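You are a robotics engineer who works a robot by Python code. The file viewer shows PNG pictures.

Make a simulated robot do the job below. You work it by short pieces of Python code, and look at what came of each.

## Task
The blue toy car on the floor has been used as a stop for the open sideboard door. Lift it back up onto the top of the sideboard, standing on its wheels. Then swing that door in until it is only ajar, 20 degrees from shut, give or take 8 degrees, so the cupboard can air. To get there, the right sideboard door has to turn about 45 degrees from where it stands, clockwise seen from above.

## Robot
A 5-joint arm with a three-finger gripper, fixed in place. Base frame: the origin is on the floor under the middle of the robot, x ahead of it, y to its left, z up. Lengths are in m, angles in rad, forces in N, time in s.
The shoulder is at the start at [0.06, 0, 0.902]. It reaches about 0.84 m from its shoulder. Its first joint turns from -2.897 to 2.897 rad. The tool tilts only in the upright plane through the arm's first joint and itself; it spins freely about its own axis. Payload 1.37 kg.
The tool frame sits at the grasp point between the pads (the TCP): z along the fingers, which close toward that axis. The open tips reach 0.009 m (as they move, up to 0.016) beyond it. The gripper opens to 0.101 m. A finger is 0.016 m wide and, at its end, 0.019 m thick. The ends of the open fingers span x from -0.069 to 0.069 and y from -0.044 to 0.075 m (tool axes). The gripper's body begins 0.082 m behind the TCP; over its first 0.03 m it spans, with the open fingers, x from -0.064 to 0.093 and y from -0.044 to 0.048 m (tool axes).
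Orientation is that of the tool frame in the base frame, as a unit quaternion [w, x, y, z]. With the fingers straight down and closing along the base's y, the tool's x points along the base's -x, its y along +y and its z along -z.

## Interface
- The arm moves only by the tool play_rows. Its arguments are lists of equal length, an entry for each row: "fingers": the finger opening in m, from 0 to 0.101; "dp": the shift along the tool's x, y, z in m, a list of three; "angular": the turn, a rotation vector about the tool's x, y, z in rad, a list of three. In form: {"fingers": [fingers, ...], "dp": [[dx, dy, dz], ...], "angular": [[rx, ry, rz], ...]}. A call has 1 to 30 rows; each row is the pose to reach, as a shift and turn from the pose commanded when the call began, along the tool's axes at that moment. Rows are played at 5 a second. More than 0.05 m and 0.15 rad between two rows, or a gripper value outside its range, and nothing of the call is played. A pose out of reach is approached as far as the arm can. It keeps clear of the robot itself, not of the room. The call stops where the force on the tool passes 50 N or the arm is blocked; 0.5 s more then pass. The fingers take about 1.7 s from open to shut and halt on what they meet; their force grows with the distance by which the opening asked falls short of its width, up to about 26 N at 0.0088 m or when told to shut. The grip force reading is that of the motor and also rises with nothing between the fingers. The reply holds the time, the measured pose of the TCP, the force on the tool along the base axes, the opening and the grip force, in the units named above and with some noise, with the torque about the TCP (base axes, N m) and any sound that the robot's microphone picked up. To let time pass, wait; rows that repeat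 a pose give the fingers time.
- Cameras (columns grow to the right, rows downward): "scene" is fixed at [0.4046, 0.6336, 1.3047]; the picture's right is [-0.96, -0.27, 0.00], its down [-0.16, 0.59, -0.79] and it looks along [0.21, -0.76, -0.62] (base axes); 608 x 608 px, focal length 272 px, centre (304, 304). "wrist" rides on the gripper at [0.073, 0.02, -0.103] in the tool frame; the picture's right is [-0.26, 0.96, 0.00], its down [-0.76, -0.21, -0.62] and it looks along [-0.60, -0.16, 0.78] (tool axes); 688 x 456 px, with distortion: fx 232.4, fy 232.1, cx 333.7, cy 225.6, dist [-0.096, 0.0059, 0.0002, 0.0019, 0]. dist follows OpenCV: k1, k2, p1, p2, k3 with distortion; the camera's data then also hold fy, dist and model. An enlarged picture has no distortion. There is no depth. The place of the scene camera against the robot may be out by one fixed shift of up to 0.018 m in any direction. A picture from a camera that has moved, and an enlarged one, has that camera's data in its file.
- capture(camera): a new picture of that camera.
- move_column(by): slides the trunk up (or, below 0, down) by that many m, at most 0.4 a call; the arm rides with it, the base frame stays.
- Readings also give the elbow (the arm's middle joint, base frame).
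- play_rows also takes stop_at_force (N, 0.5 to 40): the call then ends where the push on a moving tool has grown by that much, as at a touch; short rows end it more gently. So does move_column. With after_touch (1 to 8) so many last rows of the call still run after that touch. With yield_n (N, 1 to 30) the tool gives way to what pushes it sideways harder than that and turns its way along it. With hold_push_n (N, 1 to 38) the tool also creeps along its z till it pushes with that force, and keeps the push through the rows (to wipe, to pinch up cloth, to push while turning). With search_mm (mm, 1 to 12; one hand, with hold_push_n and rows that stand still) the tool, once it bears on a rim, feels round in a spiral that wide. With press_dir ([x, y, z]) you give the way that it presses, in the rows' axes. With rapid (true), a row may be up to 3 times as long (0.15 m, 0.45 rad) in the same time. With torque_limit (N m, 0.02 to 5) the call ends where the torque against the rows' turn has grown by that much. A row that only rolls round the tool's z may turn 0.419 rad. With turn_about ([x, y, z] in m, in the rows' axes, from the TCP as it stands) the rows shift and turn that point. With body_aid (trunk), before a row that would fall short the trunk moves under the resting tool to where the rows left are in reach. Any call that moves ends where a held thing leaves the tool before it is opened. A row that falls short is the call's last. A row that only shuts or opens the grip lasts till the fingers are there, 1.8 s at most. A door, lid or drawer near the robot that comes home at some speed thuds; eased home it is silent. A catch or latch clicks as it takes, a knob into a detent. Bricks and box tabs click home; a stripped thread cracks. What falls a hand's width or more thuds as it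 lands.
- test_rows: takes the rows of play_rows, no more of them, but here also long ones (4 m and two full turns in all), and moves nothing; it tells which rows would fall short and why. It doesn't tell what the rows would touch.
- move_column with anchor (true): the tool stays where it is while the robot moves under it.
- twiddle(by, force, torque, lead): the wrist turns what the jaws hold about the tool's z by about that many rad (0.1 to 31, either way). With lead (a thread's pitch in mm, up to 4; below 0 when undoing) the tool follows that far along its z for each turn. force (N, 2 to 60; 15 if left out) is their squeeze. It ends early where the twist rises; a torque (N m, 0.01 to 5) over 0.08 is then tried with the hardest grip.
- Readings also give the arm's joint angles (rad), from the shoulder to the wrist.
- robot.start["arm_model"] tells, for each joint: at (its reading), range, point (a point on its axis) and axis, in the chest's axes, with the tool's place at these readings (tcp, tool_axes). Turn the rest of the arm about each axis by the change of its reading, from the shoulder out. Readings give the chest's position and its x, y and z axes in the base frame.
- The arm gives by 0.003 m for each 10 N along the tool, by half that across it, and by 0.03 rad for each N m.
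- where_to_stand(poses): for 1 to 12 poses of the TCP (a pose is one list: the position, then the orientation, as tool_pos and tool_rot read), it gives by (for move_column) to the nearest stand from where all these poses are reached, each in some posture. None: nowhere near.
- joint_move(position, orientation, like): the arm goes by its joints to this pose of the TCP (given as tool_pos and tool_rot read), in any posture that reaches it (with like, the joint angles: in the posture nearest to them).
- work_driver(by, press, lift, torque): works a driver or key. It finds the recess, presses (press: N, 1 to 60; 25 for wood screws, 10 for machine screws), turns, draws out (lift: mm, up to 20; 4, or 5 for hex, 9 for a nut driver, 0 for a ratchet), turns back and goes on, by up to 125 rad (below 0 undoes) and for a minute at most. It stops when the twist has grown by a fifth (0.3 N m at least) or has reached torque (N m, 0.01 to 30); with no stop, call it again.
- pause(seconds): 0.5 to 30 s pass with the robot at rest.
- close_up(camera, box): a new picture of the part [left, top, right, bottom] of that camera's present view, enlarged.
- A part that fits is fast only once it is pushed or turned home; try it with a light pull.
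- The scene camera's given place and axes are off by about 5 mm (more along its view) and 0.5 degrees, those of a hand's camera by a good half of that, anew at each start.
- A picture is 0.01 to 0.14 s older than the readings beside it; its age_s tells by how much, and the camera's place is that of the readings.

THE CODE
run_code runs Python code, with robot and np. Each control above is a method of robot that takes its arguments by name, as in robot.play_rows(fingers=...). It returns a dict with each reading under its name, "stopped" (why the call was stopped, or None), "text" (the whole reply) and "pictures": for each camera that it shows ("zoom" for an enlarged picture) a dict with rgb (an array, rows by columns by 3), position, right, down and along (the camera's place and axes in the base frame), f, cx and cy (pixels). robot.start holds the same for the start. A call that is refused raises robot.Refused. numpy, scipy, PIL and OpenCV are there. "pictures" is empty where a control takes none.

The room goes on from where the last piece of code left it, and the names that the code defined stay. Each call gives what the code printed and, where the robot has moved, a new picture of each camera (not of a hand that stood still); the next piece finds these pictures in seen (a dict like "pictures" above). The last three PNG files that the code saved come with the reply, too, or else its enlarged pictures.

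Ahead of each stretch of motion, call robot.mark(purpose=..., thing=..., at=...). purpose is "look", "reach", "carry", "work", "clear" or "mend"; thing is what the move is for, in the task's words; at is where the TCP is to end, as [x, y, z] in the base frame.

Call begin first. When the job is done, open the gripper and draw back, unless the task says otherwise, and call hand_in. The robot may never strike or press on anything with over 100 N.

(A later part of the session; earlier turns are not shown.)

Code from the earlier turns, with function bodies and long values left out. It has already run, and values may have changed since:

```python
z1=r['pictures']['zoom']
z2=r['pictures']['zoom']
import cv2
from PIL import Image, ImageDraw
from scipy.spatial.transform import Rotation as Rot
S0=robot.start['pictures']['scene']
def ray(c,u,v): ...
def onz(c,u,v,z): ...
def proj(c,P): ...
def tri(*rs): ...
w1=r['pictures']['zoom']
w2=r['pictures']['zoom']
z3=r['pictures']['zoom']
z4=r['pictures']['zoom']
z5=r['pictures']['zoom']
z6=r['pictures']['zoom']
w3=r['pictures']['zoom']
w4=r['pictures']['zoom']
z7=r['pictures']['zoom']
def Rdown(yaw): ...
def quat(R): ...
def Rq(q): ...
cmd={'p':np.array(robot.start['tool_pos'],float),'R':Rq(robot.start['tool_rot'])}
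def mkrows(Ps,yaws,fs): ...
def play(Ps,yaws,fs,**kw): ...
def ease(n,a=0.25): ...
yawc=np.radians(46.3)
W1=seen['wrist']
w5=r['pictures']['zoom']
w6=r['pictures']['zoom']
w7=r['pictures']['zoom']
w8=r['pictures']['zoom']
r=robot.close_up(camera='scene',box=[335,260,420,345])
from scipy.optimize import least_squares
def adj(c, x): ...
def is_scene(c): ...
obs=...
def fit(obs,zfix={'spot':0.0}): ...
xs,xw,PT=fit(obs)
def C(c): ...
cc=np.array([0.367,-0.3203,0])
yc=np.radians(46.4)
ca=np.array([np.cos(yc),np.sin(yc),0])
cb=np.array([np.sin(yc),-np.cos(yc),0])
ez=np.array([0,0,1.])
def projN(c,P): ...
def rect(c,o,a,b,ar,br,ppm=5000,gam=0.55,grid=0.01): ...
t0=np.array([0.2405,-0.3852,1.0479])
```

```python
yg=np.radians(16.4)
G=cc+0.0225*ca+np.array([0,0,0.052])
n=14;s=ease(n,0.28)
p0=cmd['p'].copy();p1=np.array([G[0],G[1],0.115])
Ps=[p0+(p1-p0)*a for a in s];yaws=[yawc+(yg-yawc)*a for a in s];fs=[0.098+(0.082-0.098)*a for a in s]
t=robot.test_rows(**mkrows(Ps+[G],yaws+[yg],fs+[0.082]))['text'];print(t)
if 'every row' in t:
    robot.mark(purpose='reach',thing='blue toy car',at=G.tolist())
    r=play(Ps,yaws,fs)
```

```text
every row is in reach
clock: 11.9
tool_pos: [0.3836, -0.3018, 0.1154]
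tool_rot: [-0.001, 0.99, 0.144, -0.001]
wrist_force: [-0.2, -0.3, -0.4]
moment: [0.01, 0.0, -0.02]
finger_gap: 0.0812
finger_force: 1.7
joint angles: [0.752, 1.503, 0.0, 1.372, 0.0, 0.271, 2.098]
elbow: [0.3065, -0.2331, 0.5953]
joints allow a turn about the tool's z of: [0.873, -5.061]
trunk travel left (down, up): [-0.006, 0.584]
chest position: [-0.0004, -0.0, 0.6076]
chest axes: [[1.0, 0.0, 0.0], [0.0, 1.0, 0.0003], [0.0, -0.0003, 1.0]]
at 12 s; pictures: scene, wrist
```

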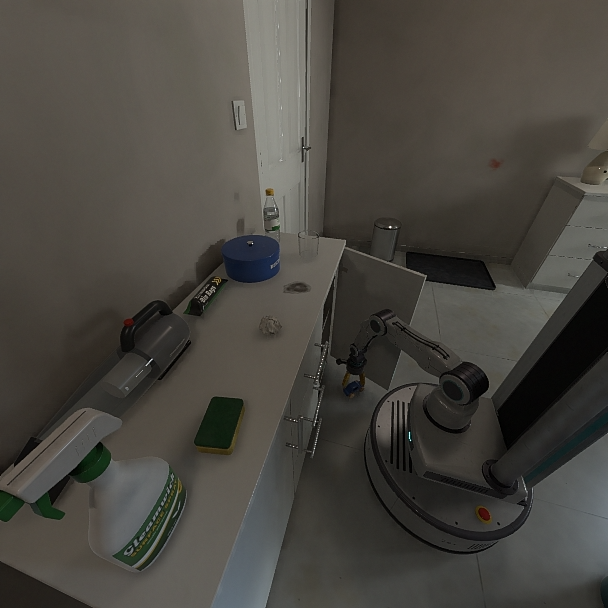

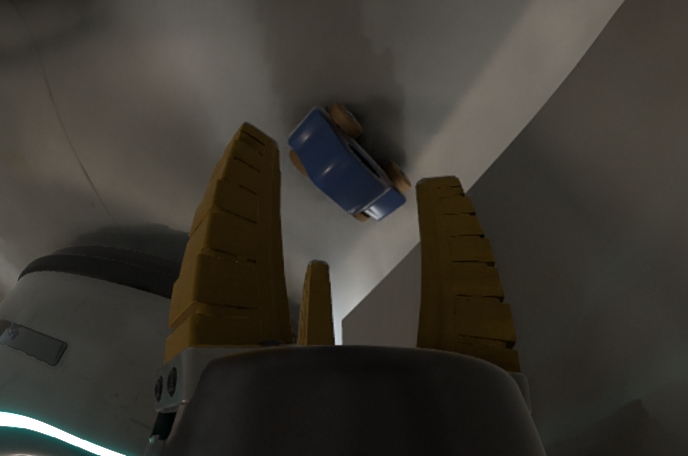

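```python
W3=seen['wrist']
r=robot.close_up(camera='wrist',box=[265,85,435,235]); w9=r['pictures']['zoom']
r=robot.close_up(camera='scene',box=[325,345,385,405]); z9=r['pictures']['zoom']
print(r['text'])
def overlay(c,polys,name,gam=0.6):
    I=Image.fromarray((255*(c['rgb']/255.)**gam).astype(np.uint8));D=ImageDraw.Draw(I)
    for P,col in polys:
        u,v=projN(C(c),np.array(P));D.line(list(zip(u.tolist(),v.tolist())),fill=col)
    I.save(name)
prof=[(-.061,.009),(-.061,.024),(-.055,.030),(-.029,.034),(-.017,.057),(.030,.058),(.051,.034),(.061,.031),(.061,.009),(-.061,.009)]
def carpolys(cc,ca,cb,ez=ez):
    out=[([cc+a*ca+z*ez+sg*0.018*cb for a,z in prof],(0,255,0)) for sg in (1,-1)]
    th=np.linspace(0,2*np.pi,25)
    for a in (-.0365,.0365):
        for sg in (1,-1): out.append(([cc+(a+.017*np.cos(t))*ca+(.017+.017*np.sin(t))*ez+sg*.032*cb for t in th],(255,0,0)))
    return out
overlay(w9,carpolys(cc,ca,cb),'o1.png');overlay(z9,carpolys(cc,ca,cb),'o2.png')
rect(C(w9),cc+0.057*ez,ca,-cb,(-0.08,0.08),(-0.05,0.05)).save('o3.png')
```

```text
10.13 times; it has an f, cx and cy of its own
at 12 s; pictures: o1.png, o2.png, o3.png
```

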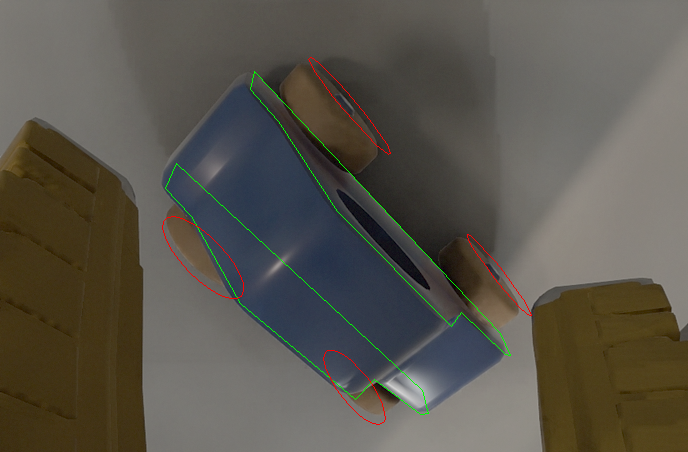

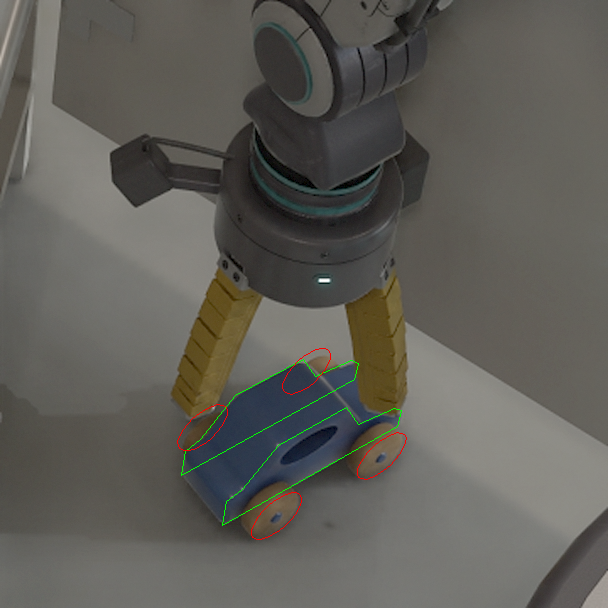

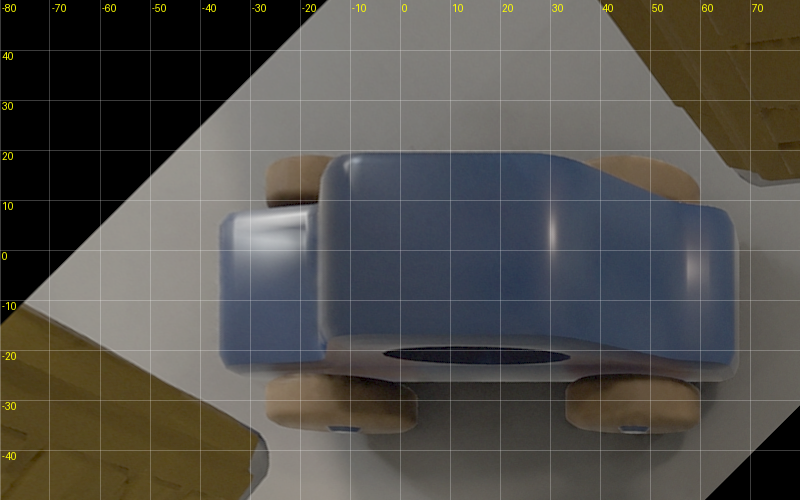

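```python
p0=cmd['p'].copy();p1=G-0.0018*ca
n=6;s=ease(n,0.35)
Ps=[p0+(p1-p0)*a for a in s]+[p1];yaws=[yg]*(n+1);fs=[0.082+(0.064-0.082)*a for a in s]+[0.036]
r=play(Ps,yaws,fs)
r=robot.close_up(camera='wrist',box=[215,120,455,320]); w10=r['pictures']['zoom']
r=robot.close_up(camera='scene',box=[330,360,378,408]); z10=r['pictures']['zoom']
overlay(w10,carpolys(cc,ca,cb),'o1.png');overlay(z10,carpolys(cc,ca,cb),'o2.png')
```

```text
clock: 15.1
tool_pos: [0.3821, -0.3032, 0.0546]
tool_rot: [0.0, 0.99, 0.144, 0.0]
wrist_force: [-0.5, 0.7, 3.4]
moment: [0.01, -0.01, 0.0]
finger_gap: 0.0395
finger_force: 16.9
joint angles: [0.757, 1.702, 0.0, 1.129, 0.0, 0.312, 2.094]
elbow: [0.2984, -0.2282, 0.5307]
joints allow a turn about the tool's z of: [0.873, -5.061]
trunk travel left (down, up): [-0.006, 0.584]
chest position: [-0.0005, 0.0001, 0.6076]
chest axes: [[1.0, 0.0, 0.0002], [0.0, 1.0, 0.0002], [-0.0002, -0.0002, 1.0]]
at 15 s; pictures: scene, wrist, o1.png, o2.png
```

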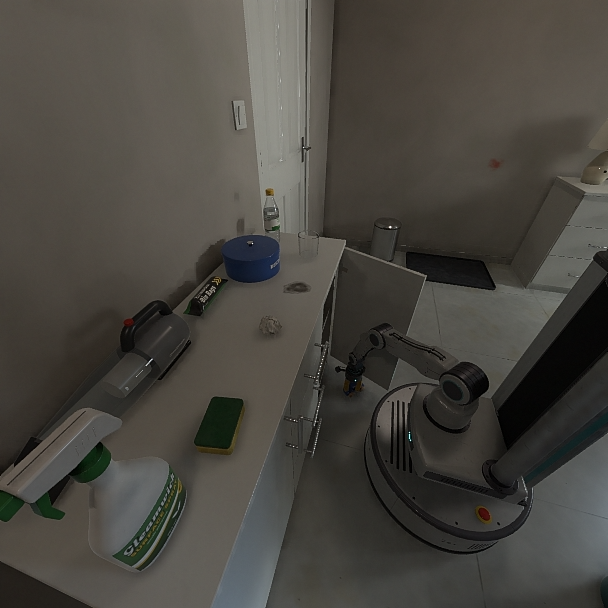

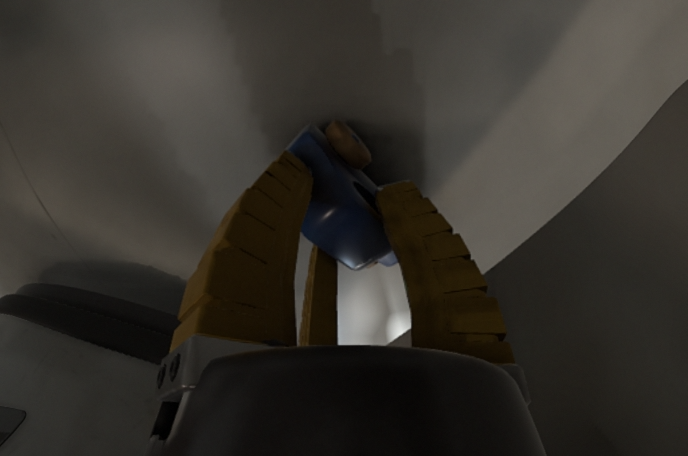

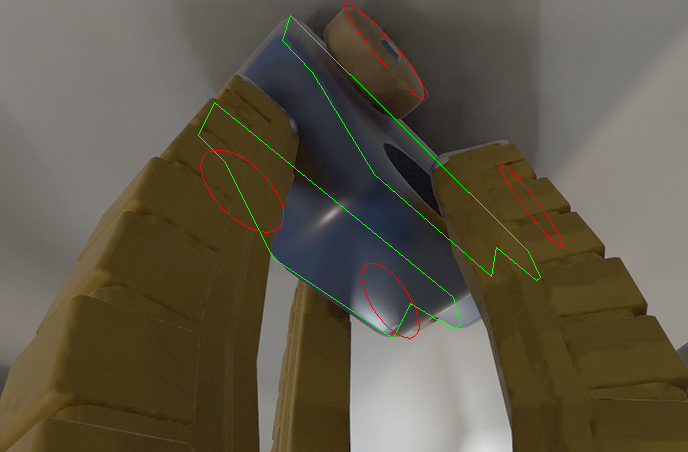

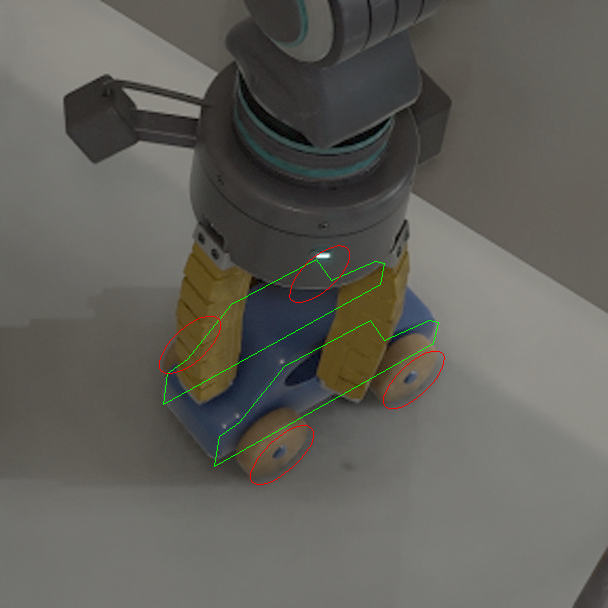

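```python
Gcmd=cmd['p'].copy()
PL=np.array([0.605,0.035,0.853])
robot.mark(purpose='carry',thing='blue toy car',at=PL.tolist())
p0=cmd['p'].copy();p1=np.array([0.378,-0.262,0.14])
n=8;s=ease(n,0.4)
Ps=[np.r_[p0[:2]+(p1-p0)[:2]*np.interp(a,[0,0.08,0.5,1],[0,0.02,0.6,1]),p0[2]+(p1[2]-p0[2])*a] for a in s]
r=play(Ps,[yg]*n,[0.033]*n)
tp=np.array(r['tool_pos']);off=cc-np.array([0.3821,-0.3032,0.0546])
r=robot.close_up(camera='wrist',box=[215,100,455,300]); w10=r['pictures']['zoom']
r=robot.close_up(camera='scene',box=[325,352,383,410]); z10=r['pictures']['zoom']
overlay(w10,carpolys(tp+off,ca,cb),'o1.png');overlay(z10,carpolys(tp+off,ca,cb),'o2.png')
```

```text
clock: 17.0
tool_pos: [0.3787, -0.2599, 0.1411]
tool_rot: [0.0, 0.99, 0.144, 0.0]
wrist_force: [1.2, 0.4, -1.2]
moment: [-0.01, -0.01, 0.03]
finger_gap: 0.038
finger_force: 24.8
joint angles: [0.682, 1.396, 0.0, 1.597, 0.0, 0.148, 2.169]
elbow: [0.32, -0.2172, 0.6326]
joints allow a turn about the tool's z of: [0.698, -5.061]
trunk travel left (down, up): [-0.006, 0.584]
chest position: [-0.0004, 0.0001, 0.6076]
chest axes: [[1.0, 0.0, 0.0], [0.0, 1.0, 0.0002], [0.0, -0.0002, 1.0]]
at 17 s; pictures: scene, wrist, o1.png, o2.png
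```

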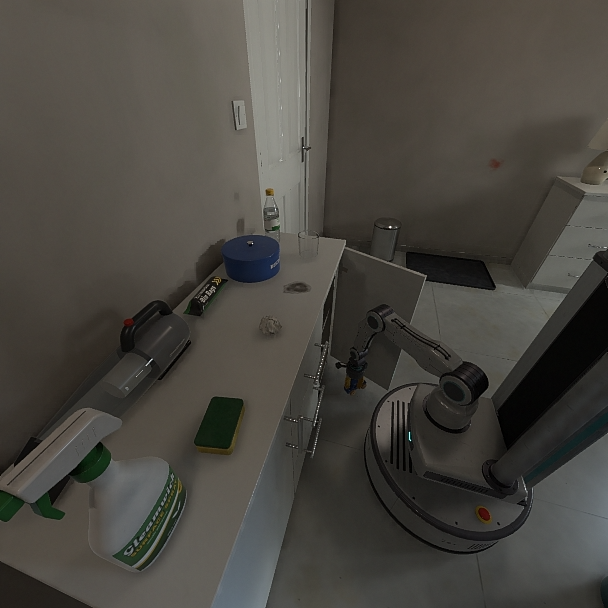

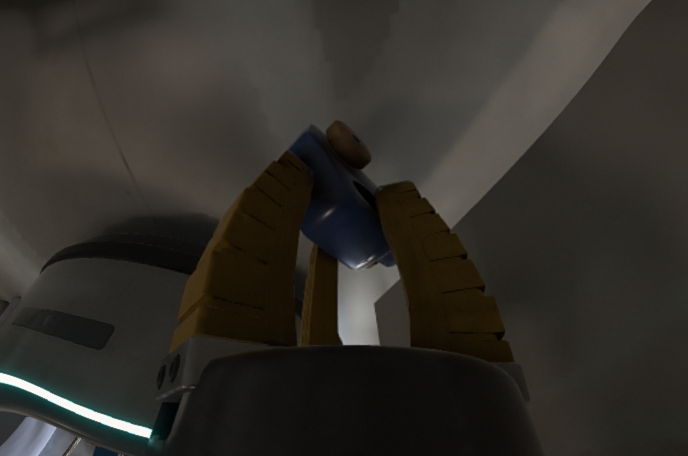

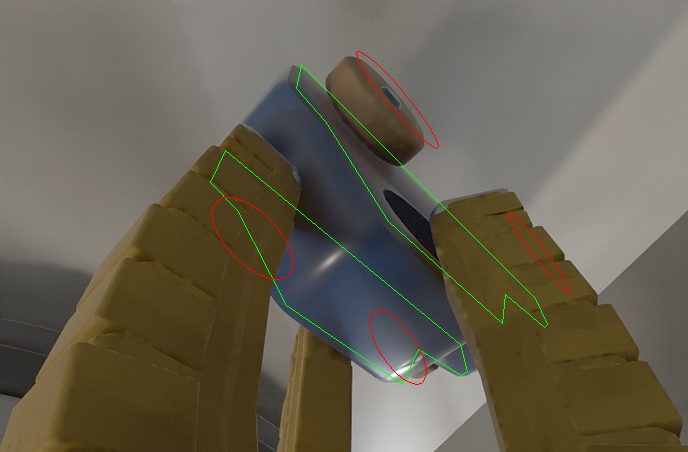

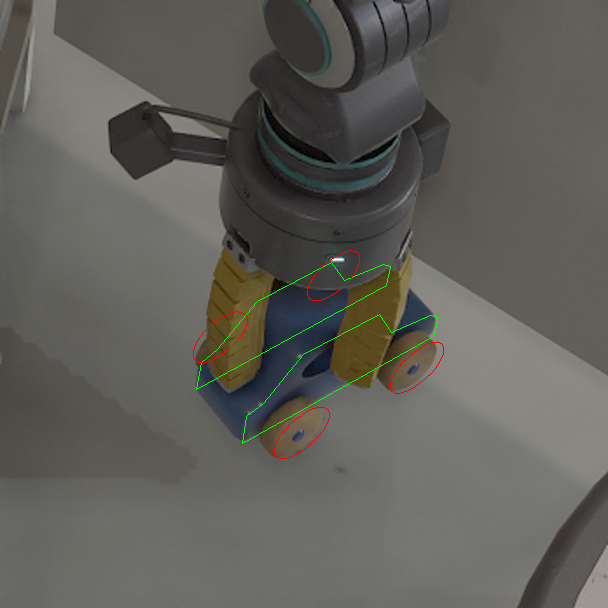

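```python
p0=cmd['p'].copy();p1=np.array([0.372,-0.235,0.52]);y1=np.radians(24)
n=13;s=ease(n,0.3)
Ps=[p0+(p1-p0)*a for a in s];yaws=[yg+(y1-yg)*a for a in s]
t=robot.test_rows(**mkrows(Ps,yaws,[0.033]*n))['text'];print(t)
if 'every row' in t:
    r=play(Ps,yaws,[0.033]*n)
    if r['stopped'] is None and r['finger_gap']>0.0355:
        r=robot.move_column(by=0.4);print(r['text']);cmd['p'][2]+=0.4
```

```text
every row is in reach
clock: 20.1
tool_pos: [0.3736, -0.2324, 0.5213]
tool_rot: [0.0, 0.978, 0.208, 0.0]
wrist_force: [-0.5, 0.2, -0.2]
moment: [0.0, -0.01, 0.0]
finger_gap: 0.038
finger_force: 24.8
joint angles: [0.639, 0.417, 0.0, 1.866, 0.0, 0.862, 2.084]
elbow: [0.198, -0.103, 0.9029]
joints allow a turn about the tool's z of: [0.873, -5.061]
trunk travel left (down, up): [-0.006, 0.584]
chest position: [-0.0005, 0.0002, 0.6076]
chest axes: [[1.0, 0.0, 0.0002], [0.0, 1.0, 0.0], [-0.0002, 0.0, 1.0]]
clock: 25.4
tool_pos: [0.3729, -0.2333, 0.9206]
tool_rot: [0.0, 0.978, 0.208, 0.0]
wrist_force: [0.2, 0.7, -1.5]
moment: [-0.01, -0.02, 0.01]
finger_gap: 0.038
finger_force: 24.5
joint angles: [0.641, 0.415, 0.0, 1.866, 0.0, 0.862, 2.082]
elbow: [0.1927, -0.1017, 1.3021]
trunk travel left (down, up): [-0.406, 0.184]
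chest position: [-0.0007, 0.0003, 1.006]
chest axes: [[1.0, 0.0, 0.0002], [0.0, 1.0, -0.0001], [-0.0002, 0.0001, 1.0]]
at 25 s; pictures: scene, wrist
```

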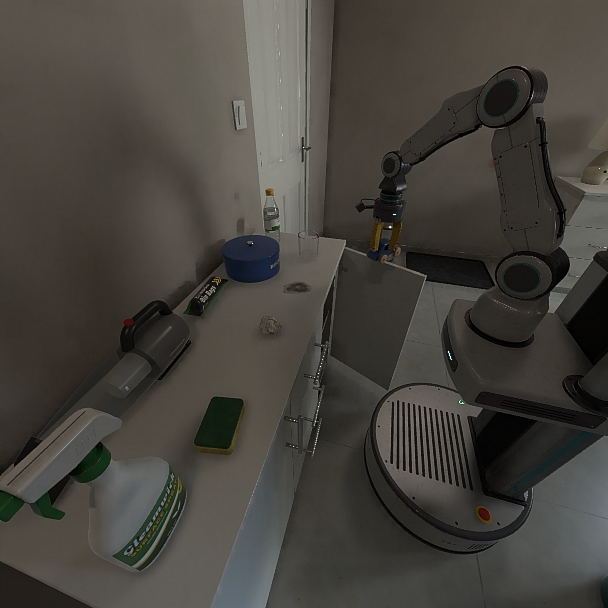

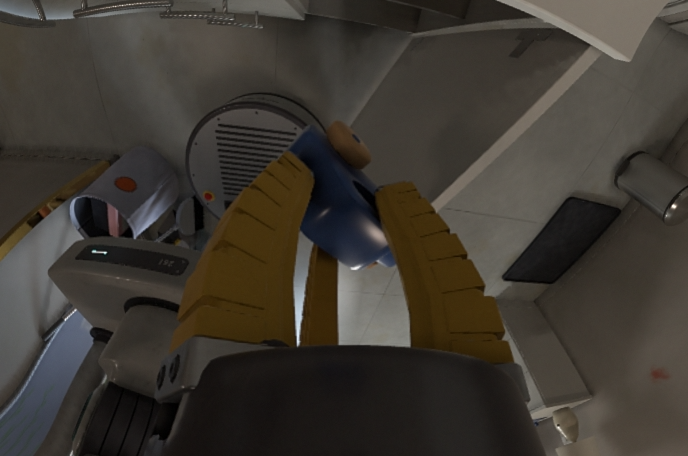

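```python
W4=seen['wrist']
print(tri(ray(C(W4),628,60),ray(C(w6),524,312),ray(C(w4),254,318),ray(C(z6),115,84)))
H=0.80
for nm,(u,v) in dict(stainL=(346,281),stainR=(428,268),stainN=(385,283),stainF=(390,247),glass=(420,168),paper=(305,400),edge1=(535,122),edge2=(365,590)).items():
    print(nm,onz(C(z5),u,v,H))
ya=np.array([0,1.,0]);xa=np.array([1.,0,0])
overlay(z5,carpolys(np.array([0.61,0.012,H]),ya,xa),'o1.png')
```

```text
(array([ 0.5176, -0.4983,  0.7991]), [0.0010113982437884867, 0.000545402841226764, 0.00020423492800081226, 0.00038795275438601785])
stainL [ 0.6498 -0.0446  0.8   ]
stainR [ 0.5723 -0.0924  0.8   ]
stainN [ 0.609  -0.0526  0.8   ]
stainF [ 0.6238 -0.1211  0.8   ]
glass [ 0.64  -0.314  0.8  ]
paper [0.6253 0.1384 0.8   ]
edge1 [ 0.5167 -0.498   0.8   ]
edge2 [0.5151 0.3074 0.8   ]
at 25 s; pictures: o1.png
```

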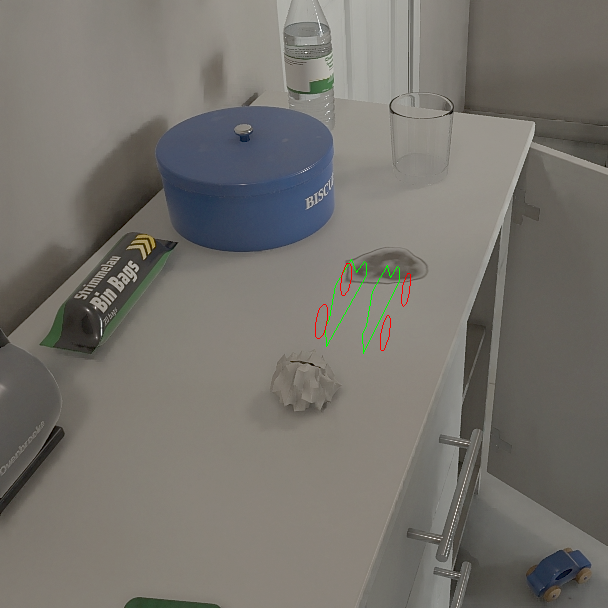

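```python
p0=cmd['p'].copy();p1=np.array([0.600,0.036,0.868]);y2=np.radians(60)
n=15;s=ease(n,0.33)
tt=np.arange(1,n+1)/n
def sm(x): x=np.clip(x,0,1);return x*x*(3-2*x)
Ps=[np.r_[p0[:2]+(p1-p0)[:2]*a,p0[2]+(p1[2]-p0[2])*sm((b-0.4)/0.6)] for a,b in zip(s,tt)];yaws=[y1+(y2-y1)*a for a in s]
t=robot.test_rows(**mkrows(Ps,yaws,[0.033]*n))['text'];print(t)
if 'every row' in t:
    r=play(Ps,yaws,[0.033]*n)
    if r['stopped'] is None:
        Ps=[p1-np.array([0,0,0.002*(i+1)]) for i in range(11)]
        r=play(Ps,[y2]*11,[0.033]*11,stop_at_force=3.0)
r=robot.close_up(camera='scene',box=[250,265,320,335]); z11=r['pictures']['zoom']
```

```text
every row is in reach
clock: 29.1
tool_pos: [0.6005, 0.038, 0.8709]
tool_rot: [0.0, 0.867, 0.499, 0.0]
wrist_force: [0.4, 0.1, -0.7]
moment: [0.07, 0.02, 0.03]
finger_gap: 0.038
finger_force: 25.1
joint angles: [-0.07, 0.911, 0.0, 1.098, 0.0, 1.134, 2.164]
elbow: [0.3488, 0.0202, 1.1856]
joints allow a turn about the tool's z of: [0.698, -5.061]
trunk travel left (down, up): [-0.406, 0.184]
chest position: [0.0001, 0.0004, 1.0073]
chest axes: [[1.0, 0.0, -0.0005], [0.0, 1.0, -0.0008], [0.0005, 0.0008, 1.0]]
clock: 31.7
tool_pos: [0.6015, 0.0375, 0.8554]
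tool_rot: [0.0, 0.867, 0.499, 0.0]
wrist_force: [0.0, -1.0, -1.1]
moment: [0.02, 0.04, 0.02]
finger_gap: 0.038
finger_force: 24.9
joint angles: [-0.068, 0.935, 0.0, 1.108, 0.0, 1.098, 2.162]
elbow: [0.3536, 0.0195, 1.179]
joints allow a turn about the tool's z of: [0.698, -5.061]
trunk travel left (down, up): [-0.406, 0.184]
chest position: [0.0001, 0.0004, 1.0073]
chest axes: [[1.0, 0.0, -0.0005], [0.0, 1.0, -0.0008], [0.0005, 0.0008, 1.0]]
stopped in row 10: the force on the tool changed by as much as was asked; the commanded pose now lies on the row's line, as far along as the tool got
at 32 s; pictures: scene, wrist, 046_zoom.png
```

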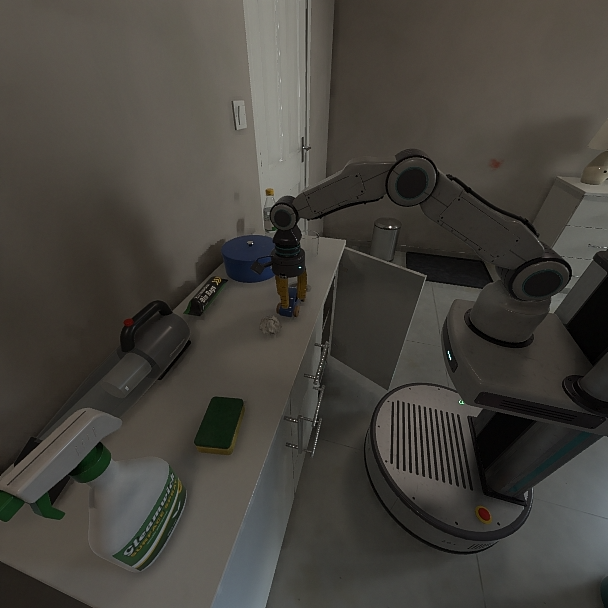

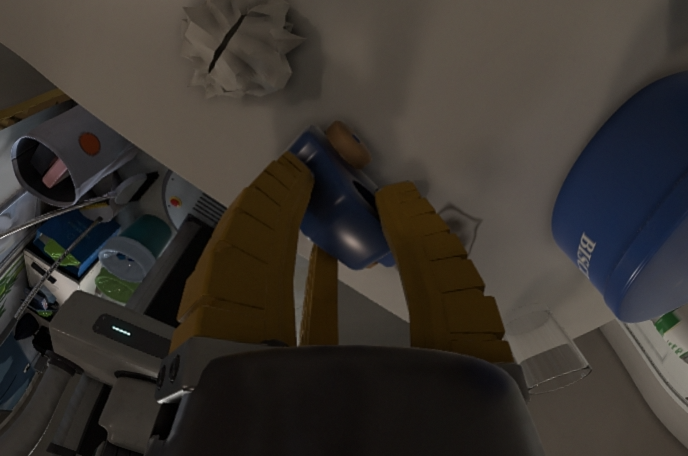

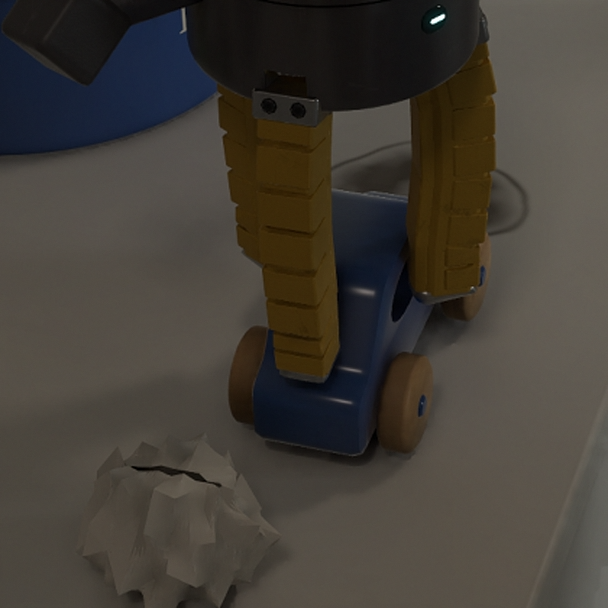

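```python
p0=cmd['p'].copy();p1=p0+np.array([0,0,0.045])
robot.mark(purpose='clear',thing='blue toy car',at=p1.tolist())
s=ease(4,0.4)
Ps=[p0]+[p0+(p1-p0)*a for a in s]
r=play(Ps,[y2]*5,[0.062]*5)
r=robot.close_up(camera='scene',box=[250,265,320,335]); z11=r['pictures']['zoom']
nn=np.array([np.cos(np.radians(65)),np.sin(np.radians(65)),0])
for (u,v,o) in ((229,268,0.032),(229,268,0.036),(352,282,0.0),(329,232,0.0)):
    oo,d=ray(C(w3),u,v);t=((PT['doorTO']-o*nn-oo)@nn)/(d@nn);print('handle',oo+t*d)
print('hinge knuckle',tri(ray(C(w6),360,175),ray(C(z6),75,225)))
```

```text
clock: 33.1
tool_pos: [0.6005, 0.0348, 0.9001]
tool_rot: [0.0, 0.867, 0.499, 0.0]
wrist_force: [0.4, 0.1, -1.4]
moment: [0.01, -0.05, 0.01]
finger_gap: 0.0603
finger_force: 2.6
joint angles: [-0.065, 0.883, 0.0, 1.044, 0.0, 1.215, 2.161]
elbow: [0.3407, 0.0156, 1.1926]
joints allow a turn about the tool's z of: [0.698, -5.061]
trunk travel left (down, up): [-0.406, 0.184]
chest position: [0.0001, 0.0004, 1.0073]
chest axes: [[1.0, 0.0, -0.0005], [0.0, 1.0, -0.0008], [0.0005, 0.0008, 1.0]]
handle [ 0.2777 -0.405   0.1521]
handle [ 0.2409 -0.3923  0.4749]
handle [ 0.2283 -0.3467  0.7079]
handle [ 0.2278 -0.3464  0.5793]
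hinge knuckle (array([ 0.5493, -0.5125,  0.6833]), [0.02252607125538311, 0.022526071255383095])
at 33 s; pictures: scene, wrist, 049_zoom.png
```

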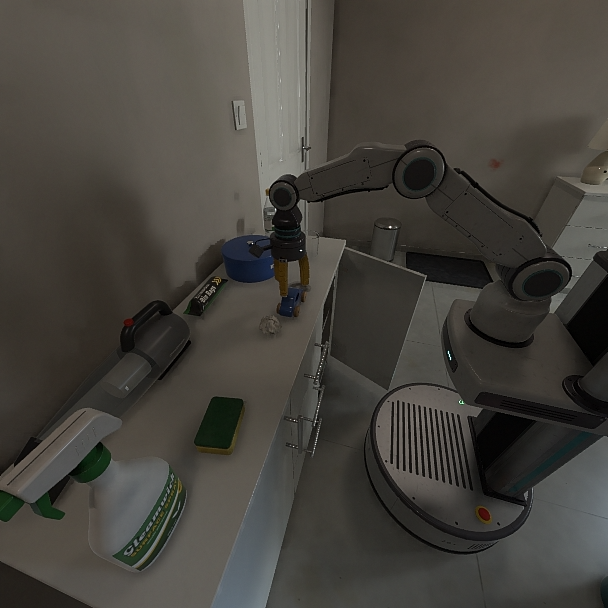

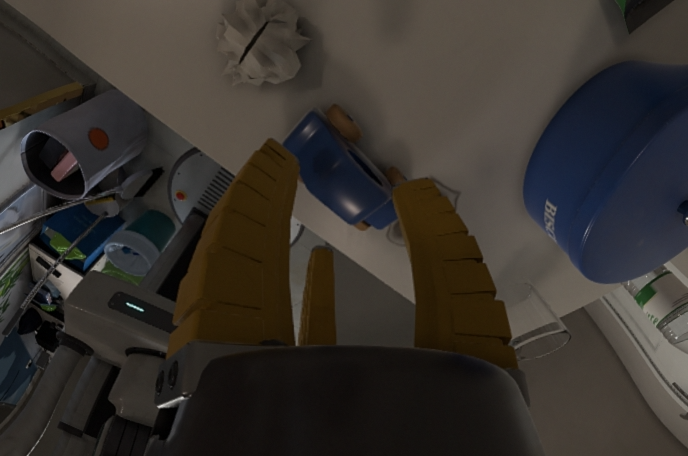

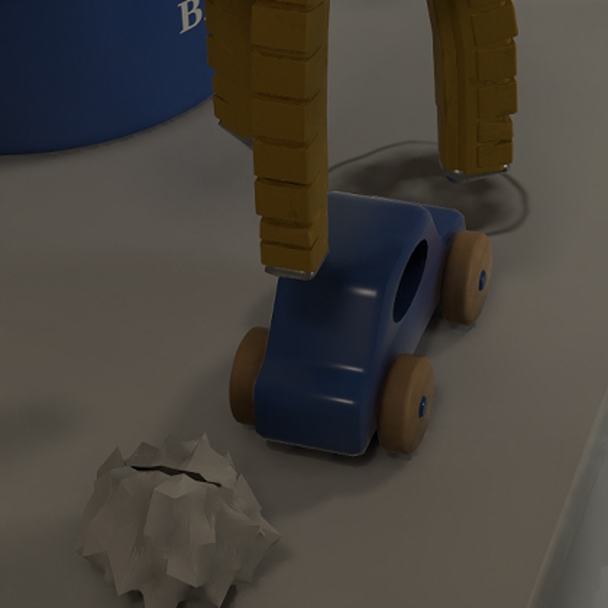

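```python
HG=np.array([0.524,-0.4845,0]);RHO=0.27;ZP=0.755
def doorpt(deg,off,rho=RHO,z=ZP):
    a=np.radians(deg)
    return HG+rho*np.array([-np.sin(a),np.cos(a),0])-off*np.array([np.cos(a),np.sin(a),0])+[0,0,z]
p0=cmd['p'].copy();p1=doorpt(65,0.068);y3=np.radians(35)
from scipy.interpolate import CubicSpline
ctrl=np.array([p0,p0+(p1-p0)*[0.5,0.5,0]+[0,0,0.005],doorpt(65,0.08,z=0.885),doorpt(65,0.082,z=0.84),p1])
from math import comb
u=np.linspace(0,1,1001)
B=sum(comb(4,i)*((1-u)**(4-i)*u**i)[:,None]*ctrl[i] for i in range(5))
L=np.r_[0,np.cumsum(np.linalg.norm(np.diff(B,axis=0),axis=1))]
n=23
tq=np.linspace(0,1,2001);v=np.minimum(1,np.minimum(tq/0.22,(1-tq)/0.5));sv=np.cumsum(v);sv/=sv[-1];s=np.interp(np.arange(1,n+1)/n,tq,sv)
Ps=[np.array([np.interp(a*L[-1],L,B[:,k]) for k in range(3)]) for a in s];yaws=[y2+(y3-y2)*a for a in s]
for p in Ps[8:]: print(p,'behind face %.3f'%(-(p-PT['doorTO'])@nn))
ok=all((p[2]>0.815) or (-(p-PT['doorTO'])@nn>0.064) for p in Ps)
t=robot.test_rows(**mkrows(Ps,yaws,[0.062]*n))['text'];print(t,ok,np.linalg.norm(np.diff(Ps,axis=0),axis=1).max())
if 'every row' in t and ok:
    robot.mark(purpose='reach',thing='right sideboard door',at=p1.tolist())
    r=play(Ps,yaws,[0.062]*n)
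    r=robot.close_up(camera='scene',box=[325,205,445,325]); z12=r['pictures']['zoom']
```

```text
[ 0.4267 -0.1976  0.8951] behind face -0.219
[ 0.3998 -0.2338  0.8919] behind face -0.175
[ 0.373  -0.2701  0.8877] behind face -0.131
[ 0.3466 -0.3058  0.8821] behind face -0.087
[ 0.3224 -0.3385  0.8751] behind face -0.047
[ 0.3008 -0.3677  0.8665] behind face -0.012
[ 0.282  -0.3931  0.8556] behind face 0.019
[ 0.2665 -0.4138  0.8416] behind face 0.045
[ 0.2556 -0.4281  0.8236] behind face 0.062
[ 0.2504 -0.4344  0.8037] behind face 0.070
[ 0.2492 -0.4353  0.7862] behind face 0.071
[ 0.2495 -0.4343  0.7725] behind face 0.070
[ 0.25   -0.4331  0.7627] behind face 0.069
[ 0.2504 -0.4323  0.7569] behind face 0.068
[ 0.2506 -0.432   0.755 ] behind face 0.068
every row is in reach True 0.04525527886069875
clock: 38.8
tool_pos: [0.2521, -0.4321, 0.7529]
tool_rot: [0.003, 0.953, 0.303, 0.001]
wrist_force: [-0.3, -0.6, 0.0]
moment: [-0.03, -0.02, 0.01]
finger_gap: 0.0603
finger_force: 3.3
joint angles: [1.15, 0.922, 0.0, 1.602, 0.0, 0.613, 1.375]
elbow: [0.1797, -0.2649, 1.1849]
joints allow a turn about the tool's z of: [1.571, -4.363]
trunk travel left (down, up): [-0.406, 0.184]
chest position: [-0.0006, -0.0012, 1.006]
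chest axes: [[1.0, 0.0, 0.0005], [0.0, 1.0, 0.0006], [-0.0005, -0.0006, 1.0]]
at 39 s; pictures: scene, wrist, 053_zoom.png
```

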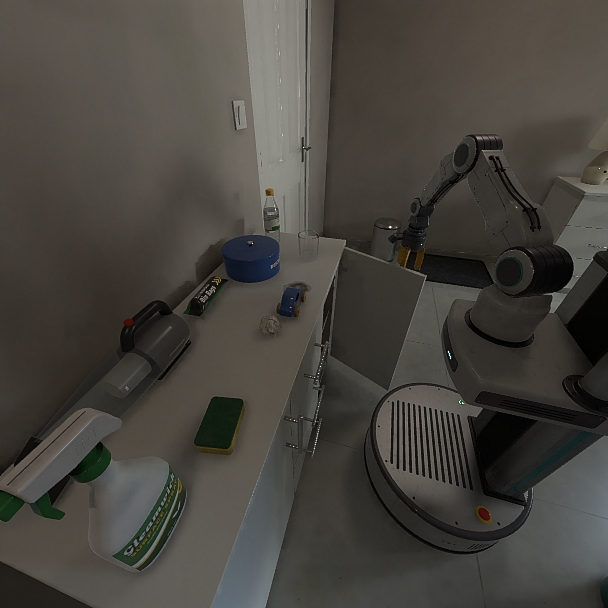

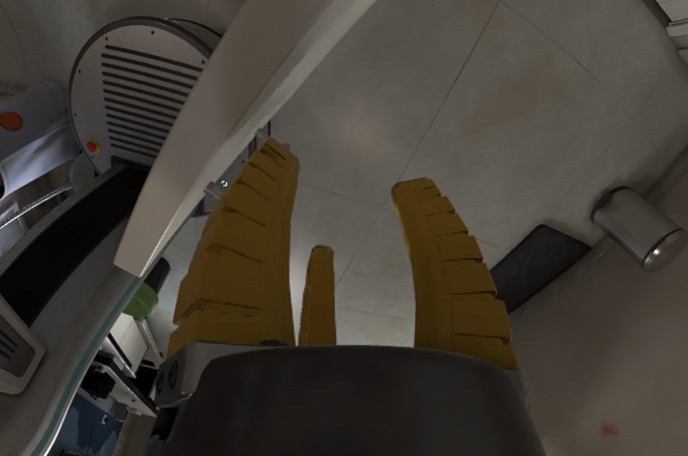

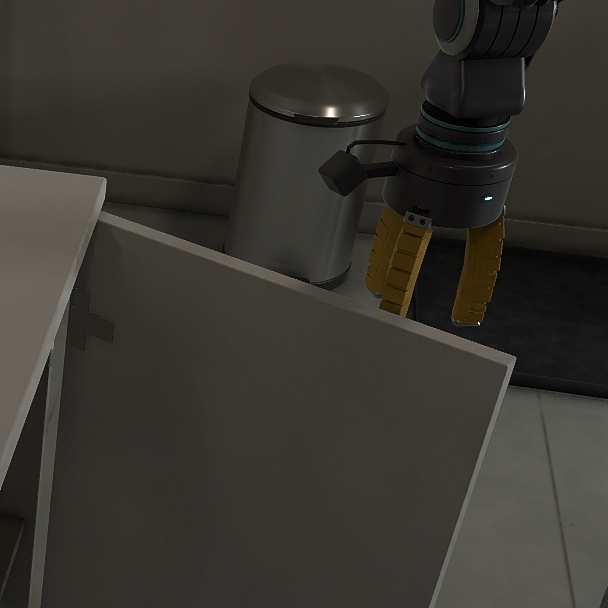

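```python
n=30
tq=np.linspace(0,1,2001);v=np.minimum(1,np.minimum(tq/0.3,(1-tq)/0.4));sv=np.cumsum(v);sv/=sv[-1];s=np.interp(np.arange(1,n+1)/n,tq,sv)
a0,a1=68.8,20.7
e0=cmd['p']-doorpt(a0,0.05)
Ps=[doorpt(a0+(a1-a0)*a,0.05)+e0*(1-a) for a in s];yaws=[np.radians(35+(a1-65)*a) for a in s]
t=robot.test_rows(**mkrows(Ps,yaws,[0.062]*n))['text'];print(t,e0)
if 'every row' in t:
    robot.mark(purpose='work',thing='right sideboard door',at=Ps[-1].tolist())
    r=play(Ps,yaws,[0.062]*n)
    r=robot.close_up(camera='scene',box=[305,215,425,335]); z13=r['pictures']['zoom']
    r=robot.close_up(camera='scene',box=[295,325,405,435]); z14=r['pictures']['zoom']
```

```text
every row is in reach [-0.0036  0.0015  0.    ]
clock: 45.0
tool_pos: [0.3815, -0.2495, 0.7545]
tool_rot: [0.001, 0.997, -0.077, 0.001]
wrist_force: [-0.3, -0.5, -0.1]
moment: [-0.01, 0.02, 0.0]
finger_gap: 0.0603
finger_force: 2.1
joint angles: [0.66, 0.806, 0.0, 1.92, 0.0, 0.414, 2.635]
elbow: [0.2741, -0.164, 1.2157]
joints allow a turn about the tool's z of: [0.349, -5.585]
trunk travel left (down, up): [-0.406, 0.184]
chest position: [-0.0002, -0.0007, 1.006]
chest axes: [[1.0, 0.0, 0.0001], [0.0, 1.0, 0.0001], [-0.0001, -0.0001, 1.0]]
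at 45 s; pictures: scene, wrist, 057_zoom.png, 058_zoom.png
```

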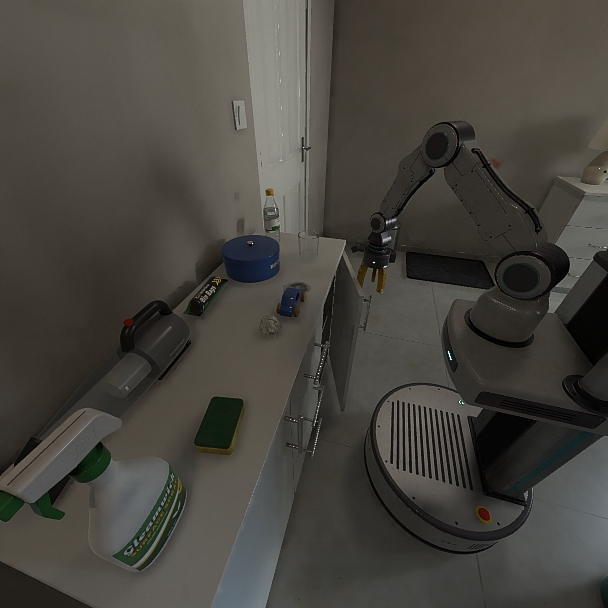

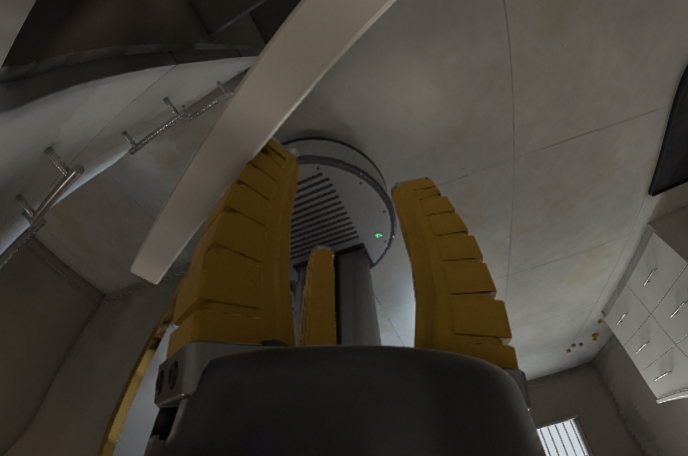

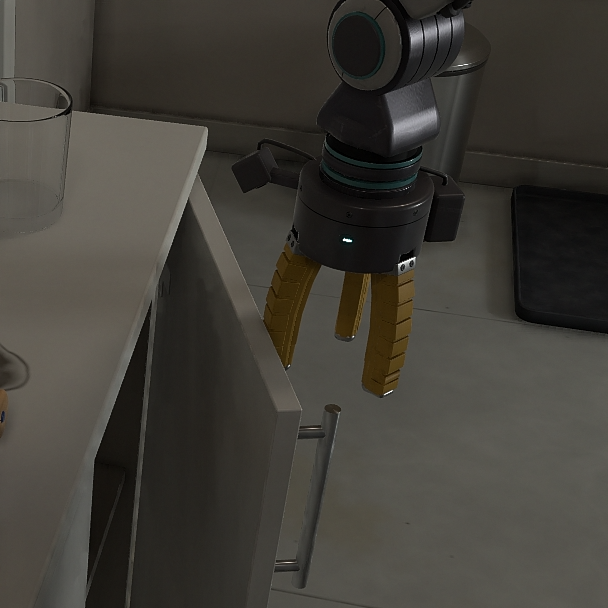

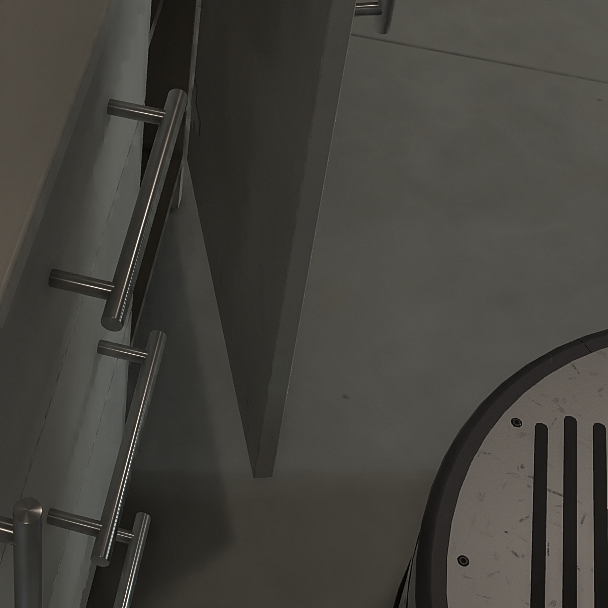

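```python
W5=seen['wrist'];ZD=0.776
def ang(a,b): d=a-b;return np.degrees(np.arctan2(-d[0],d[1]))
a,b=onz(C(z13),301,410,ZD),onz(C(z13),198,174,ZD);print('scene top',a,b,ang(a,b))
a,b=onz(C(z14),253,477,0.07),onz(C(z14),188,162,0.07);print('scene bottom',a,b,ang(a,b))
a,b=onz(C(W5),157,284,ZD),onz(C(W5),396,1,ZD);print('wrist',a,b,ang(a,b))
```

```text
scene top [ 0.3974 -0.1317  0.776 ] [ 0.516  -0.4552  0.776 ] 20.129193358295918
scene bottom [ 0.4134 -0.1328  0.07  ] [ 0.5426 -0.4819  0.07  ] 20.30505040371234
wrist [ 0.3962 -0.1363  0.776 ] [ 0.4569 -0.3002  0.776 ] 20.319228852368052
at 45 s; pictures: none, as the robot has not moved
```

```python
p0=cmd['p'].copy();p1=np.array([0.29,-0.283,0.93])
n=10;s=ease(n,0.35)
Ps=[np.r_[p0[:2]+(p1-p0)[:2]*(1-(1-a)**2),p0[2]+(p1[2]-p0[2])*a**1.6] for a in s]
fs=[0.062+(0.098-0.062)*np.clip((i-3)/5,0,1) for i in range(n)]
robot.mark(purpose='clear',thing='right sideboard door',at=p1.tolist())
r=play(Ps,[yaws[-1]]*n,fs)
r=robot.close_up(camera='scene',box=[305,215,425,335]); z15=r['pictures']['zoom']
r=robot.close_up(camera='scene',box=[170,200,370,400]); z16=r['pictures']['zoom']
```

```text
clock: 47.6
tool_pos: [0.291, -0.2832, 0.9289]
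tool_rot: [0.001, 0.997, -0.081, 0.001]
wrist_force: [0.2, 0.0, -0.7]
moment: [-0.03, -0.04, 0.0]
finger_gap: 0.0955
finger_force: 0.0
joint angles: [0.885, 0.34, 0.0, 1.957, 0.0, 0.84, 2.419]
elbow: [0.1526, -0.1143, 1.3149]
joints allow a turn about the tool's z of: [0.524, -5.411]
trunk travel left (down, up): [-0.406, 0.184]
chest position: [-0.0005, -0.0001, 1.006]
chest axes: [[1.0, 0.0, 0.0005], [0.0, 1.0, 0.0], [-0.0005, 0.0, 1.0]]
at 48 s; pictures: scene, wrist, 061_zoom.png, 062_zoom.png
```

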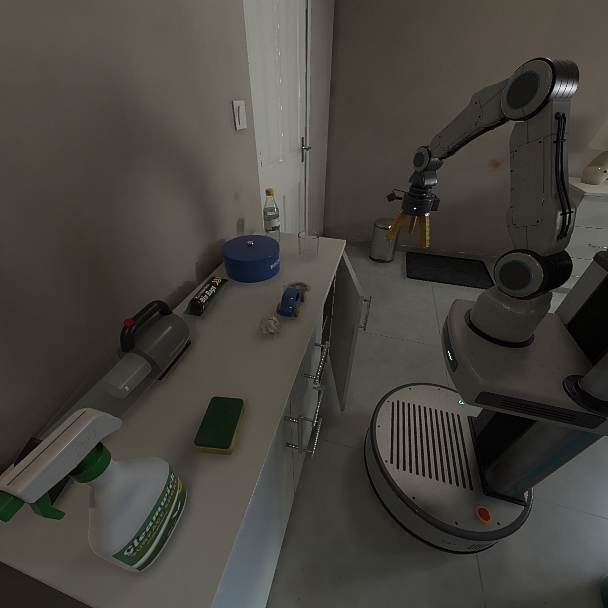

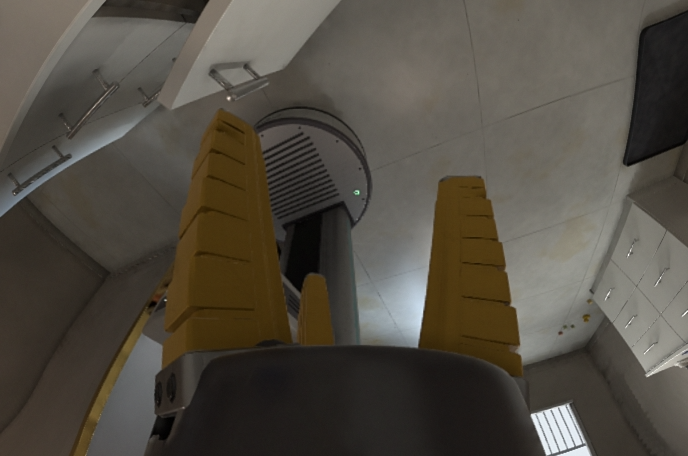

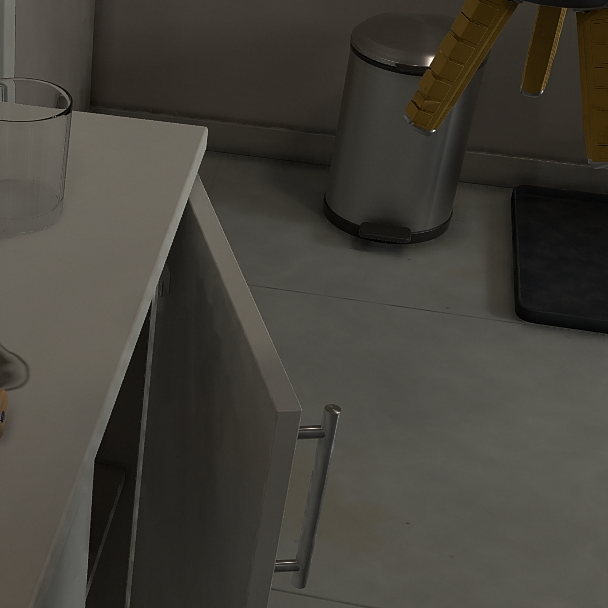

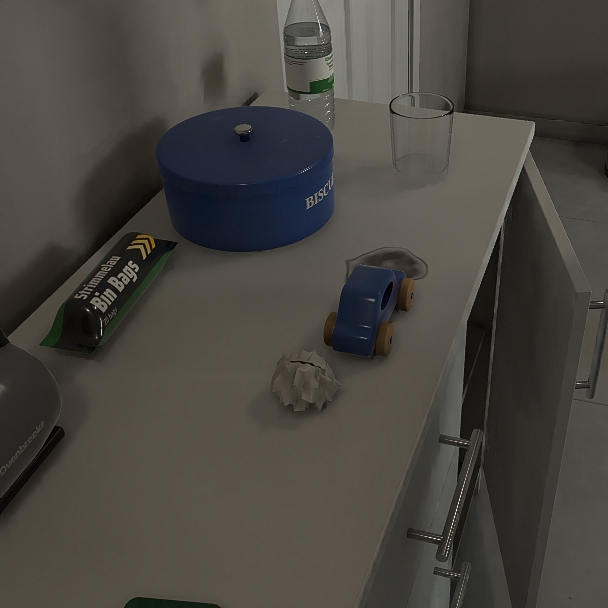

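Request:
hand_in()

```text
Handed in.
```

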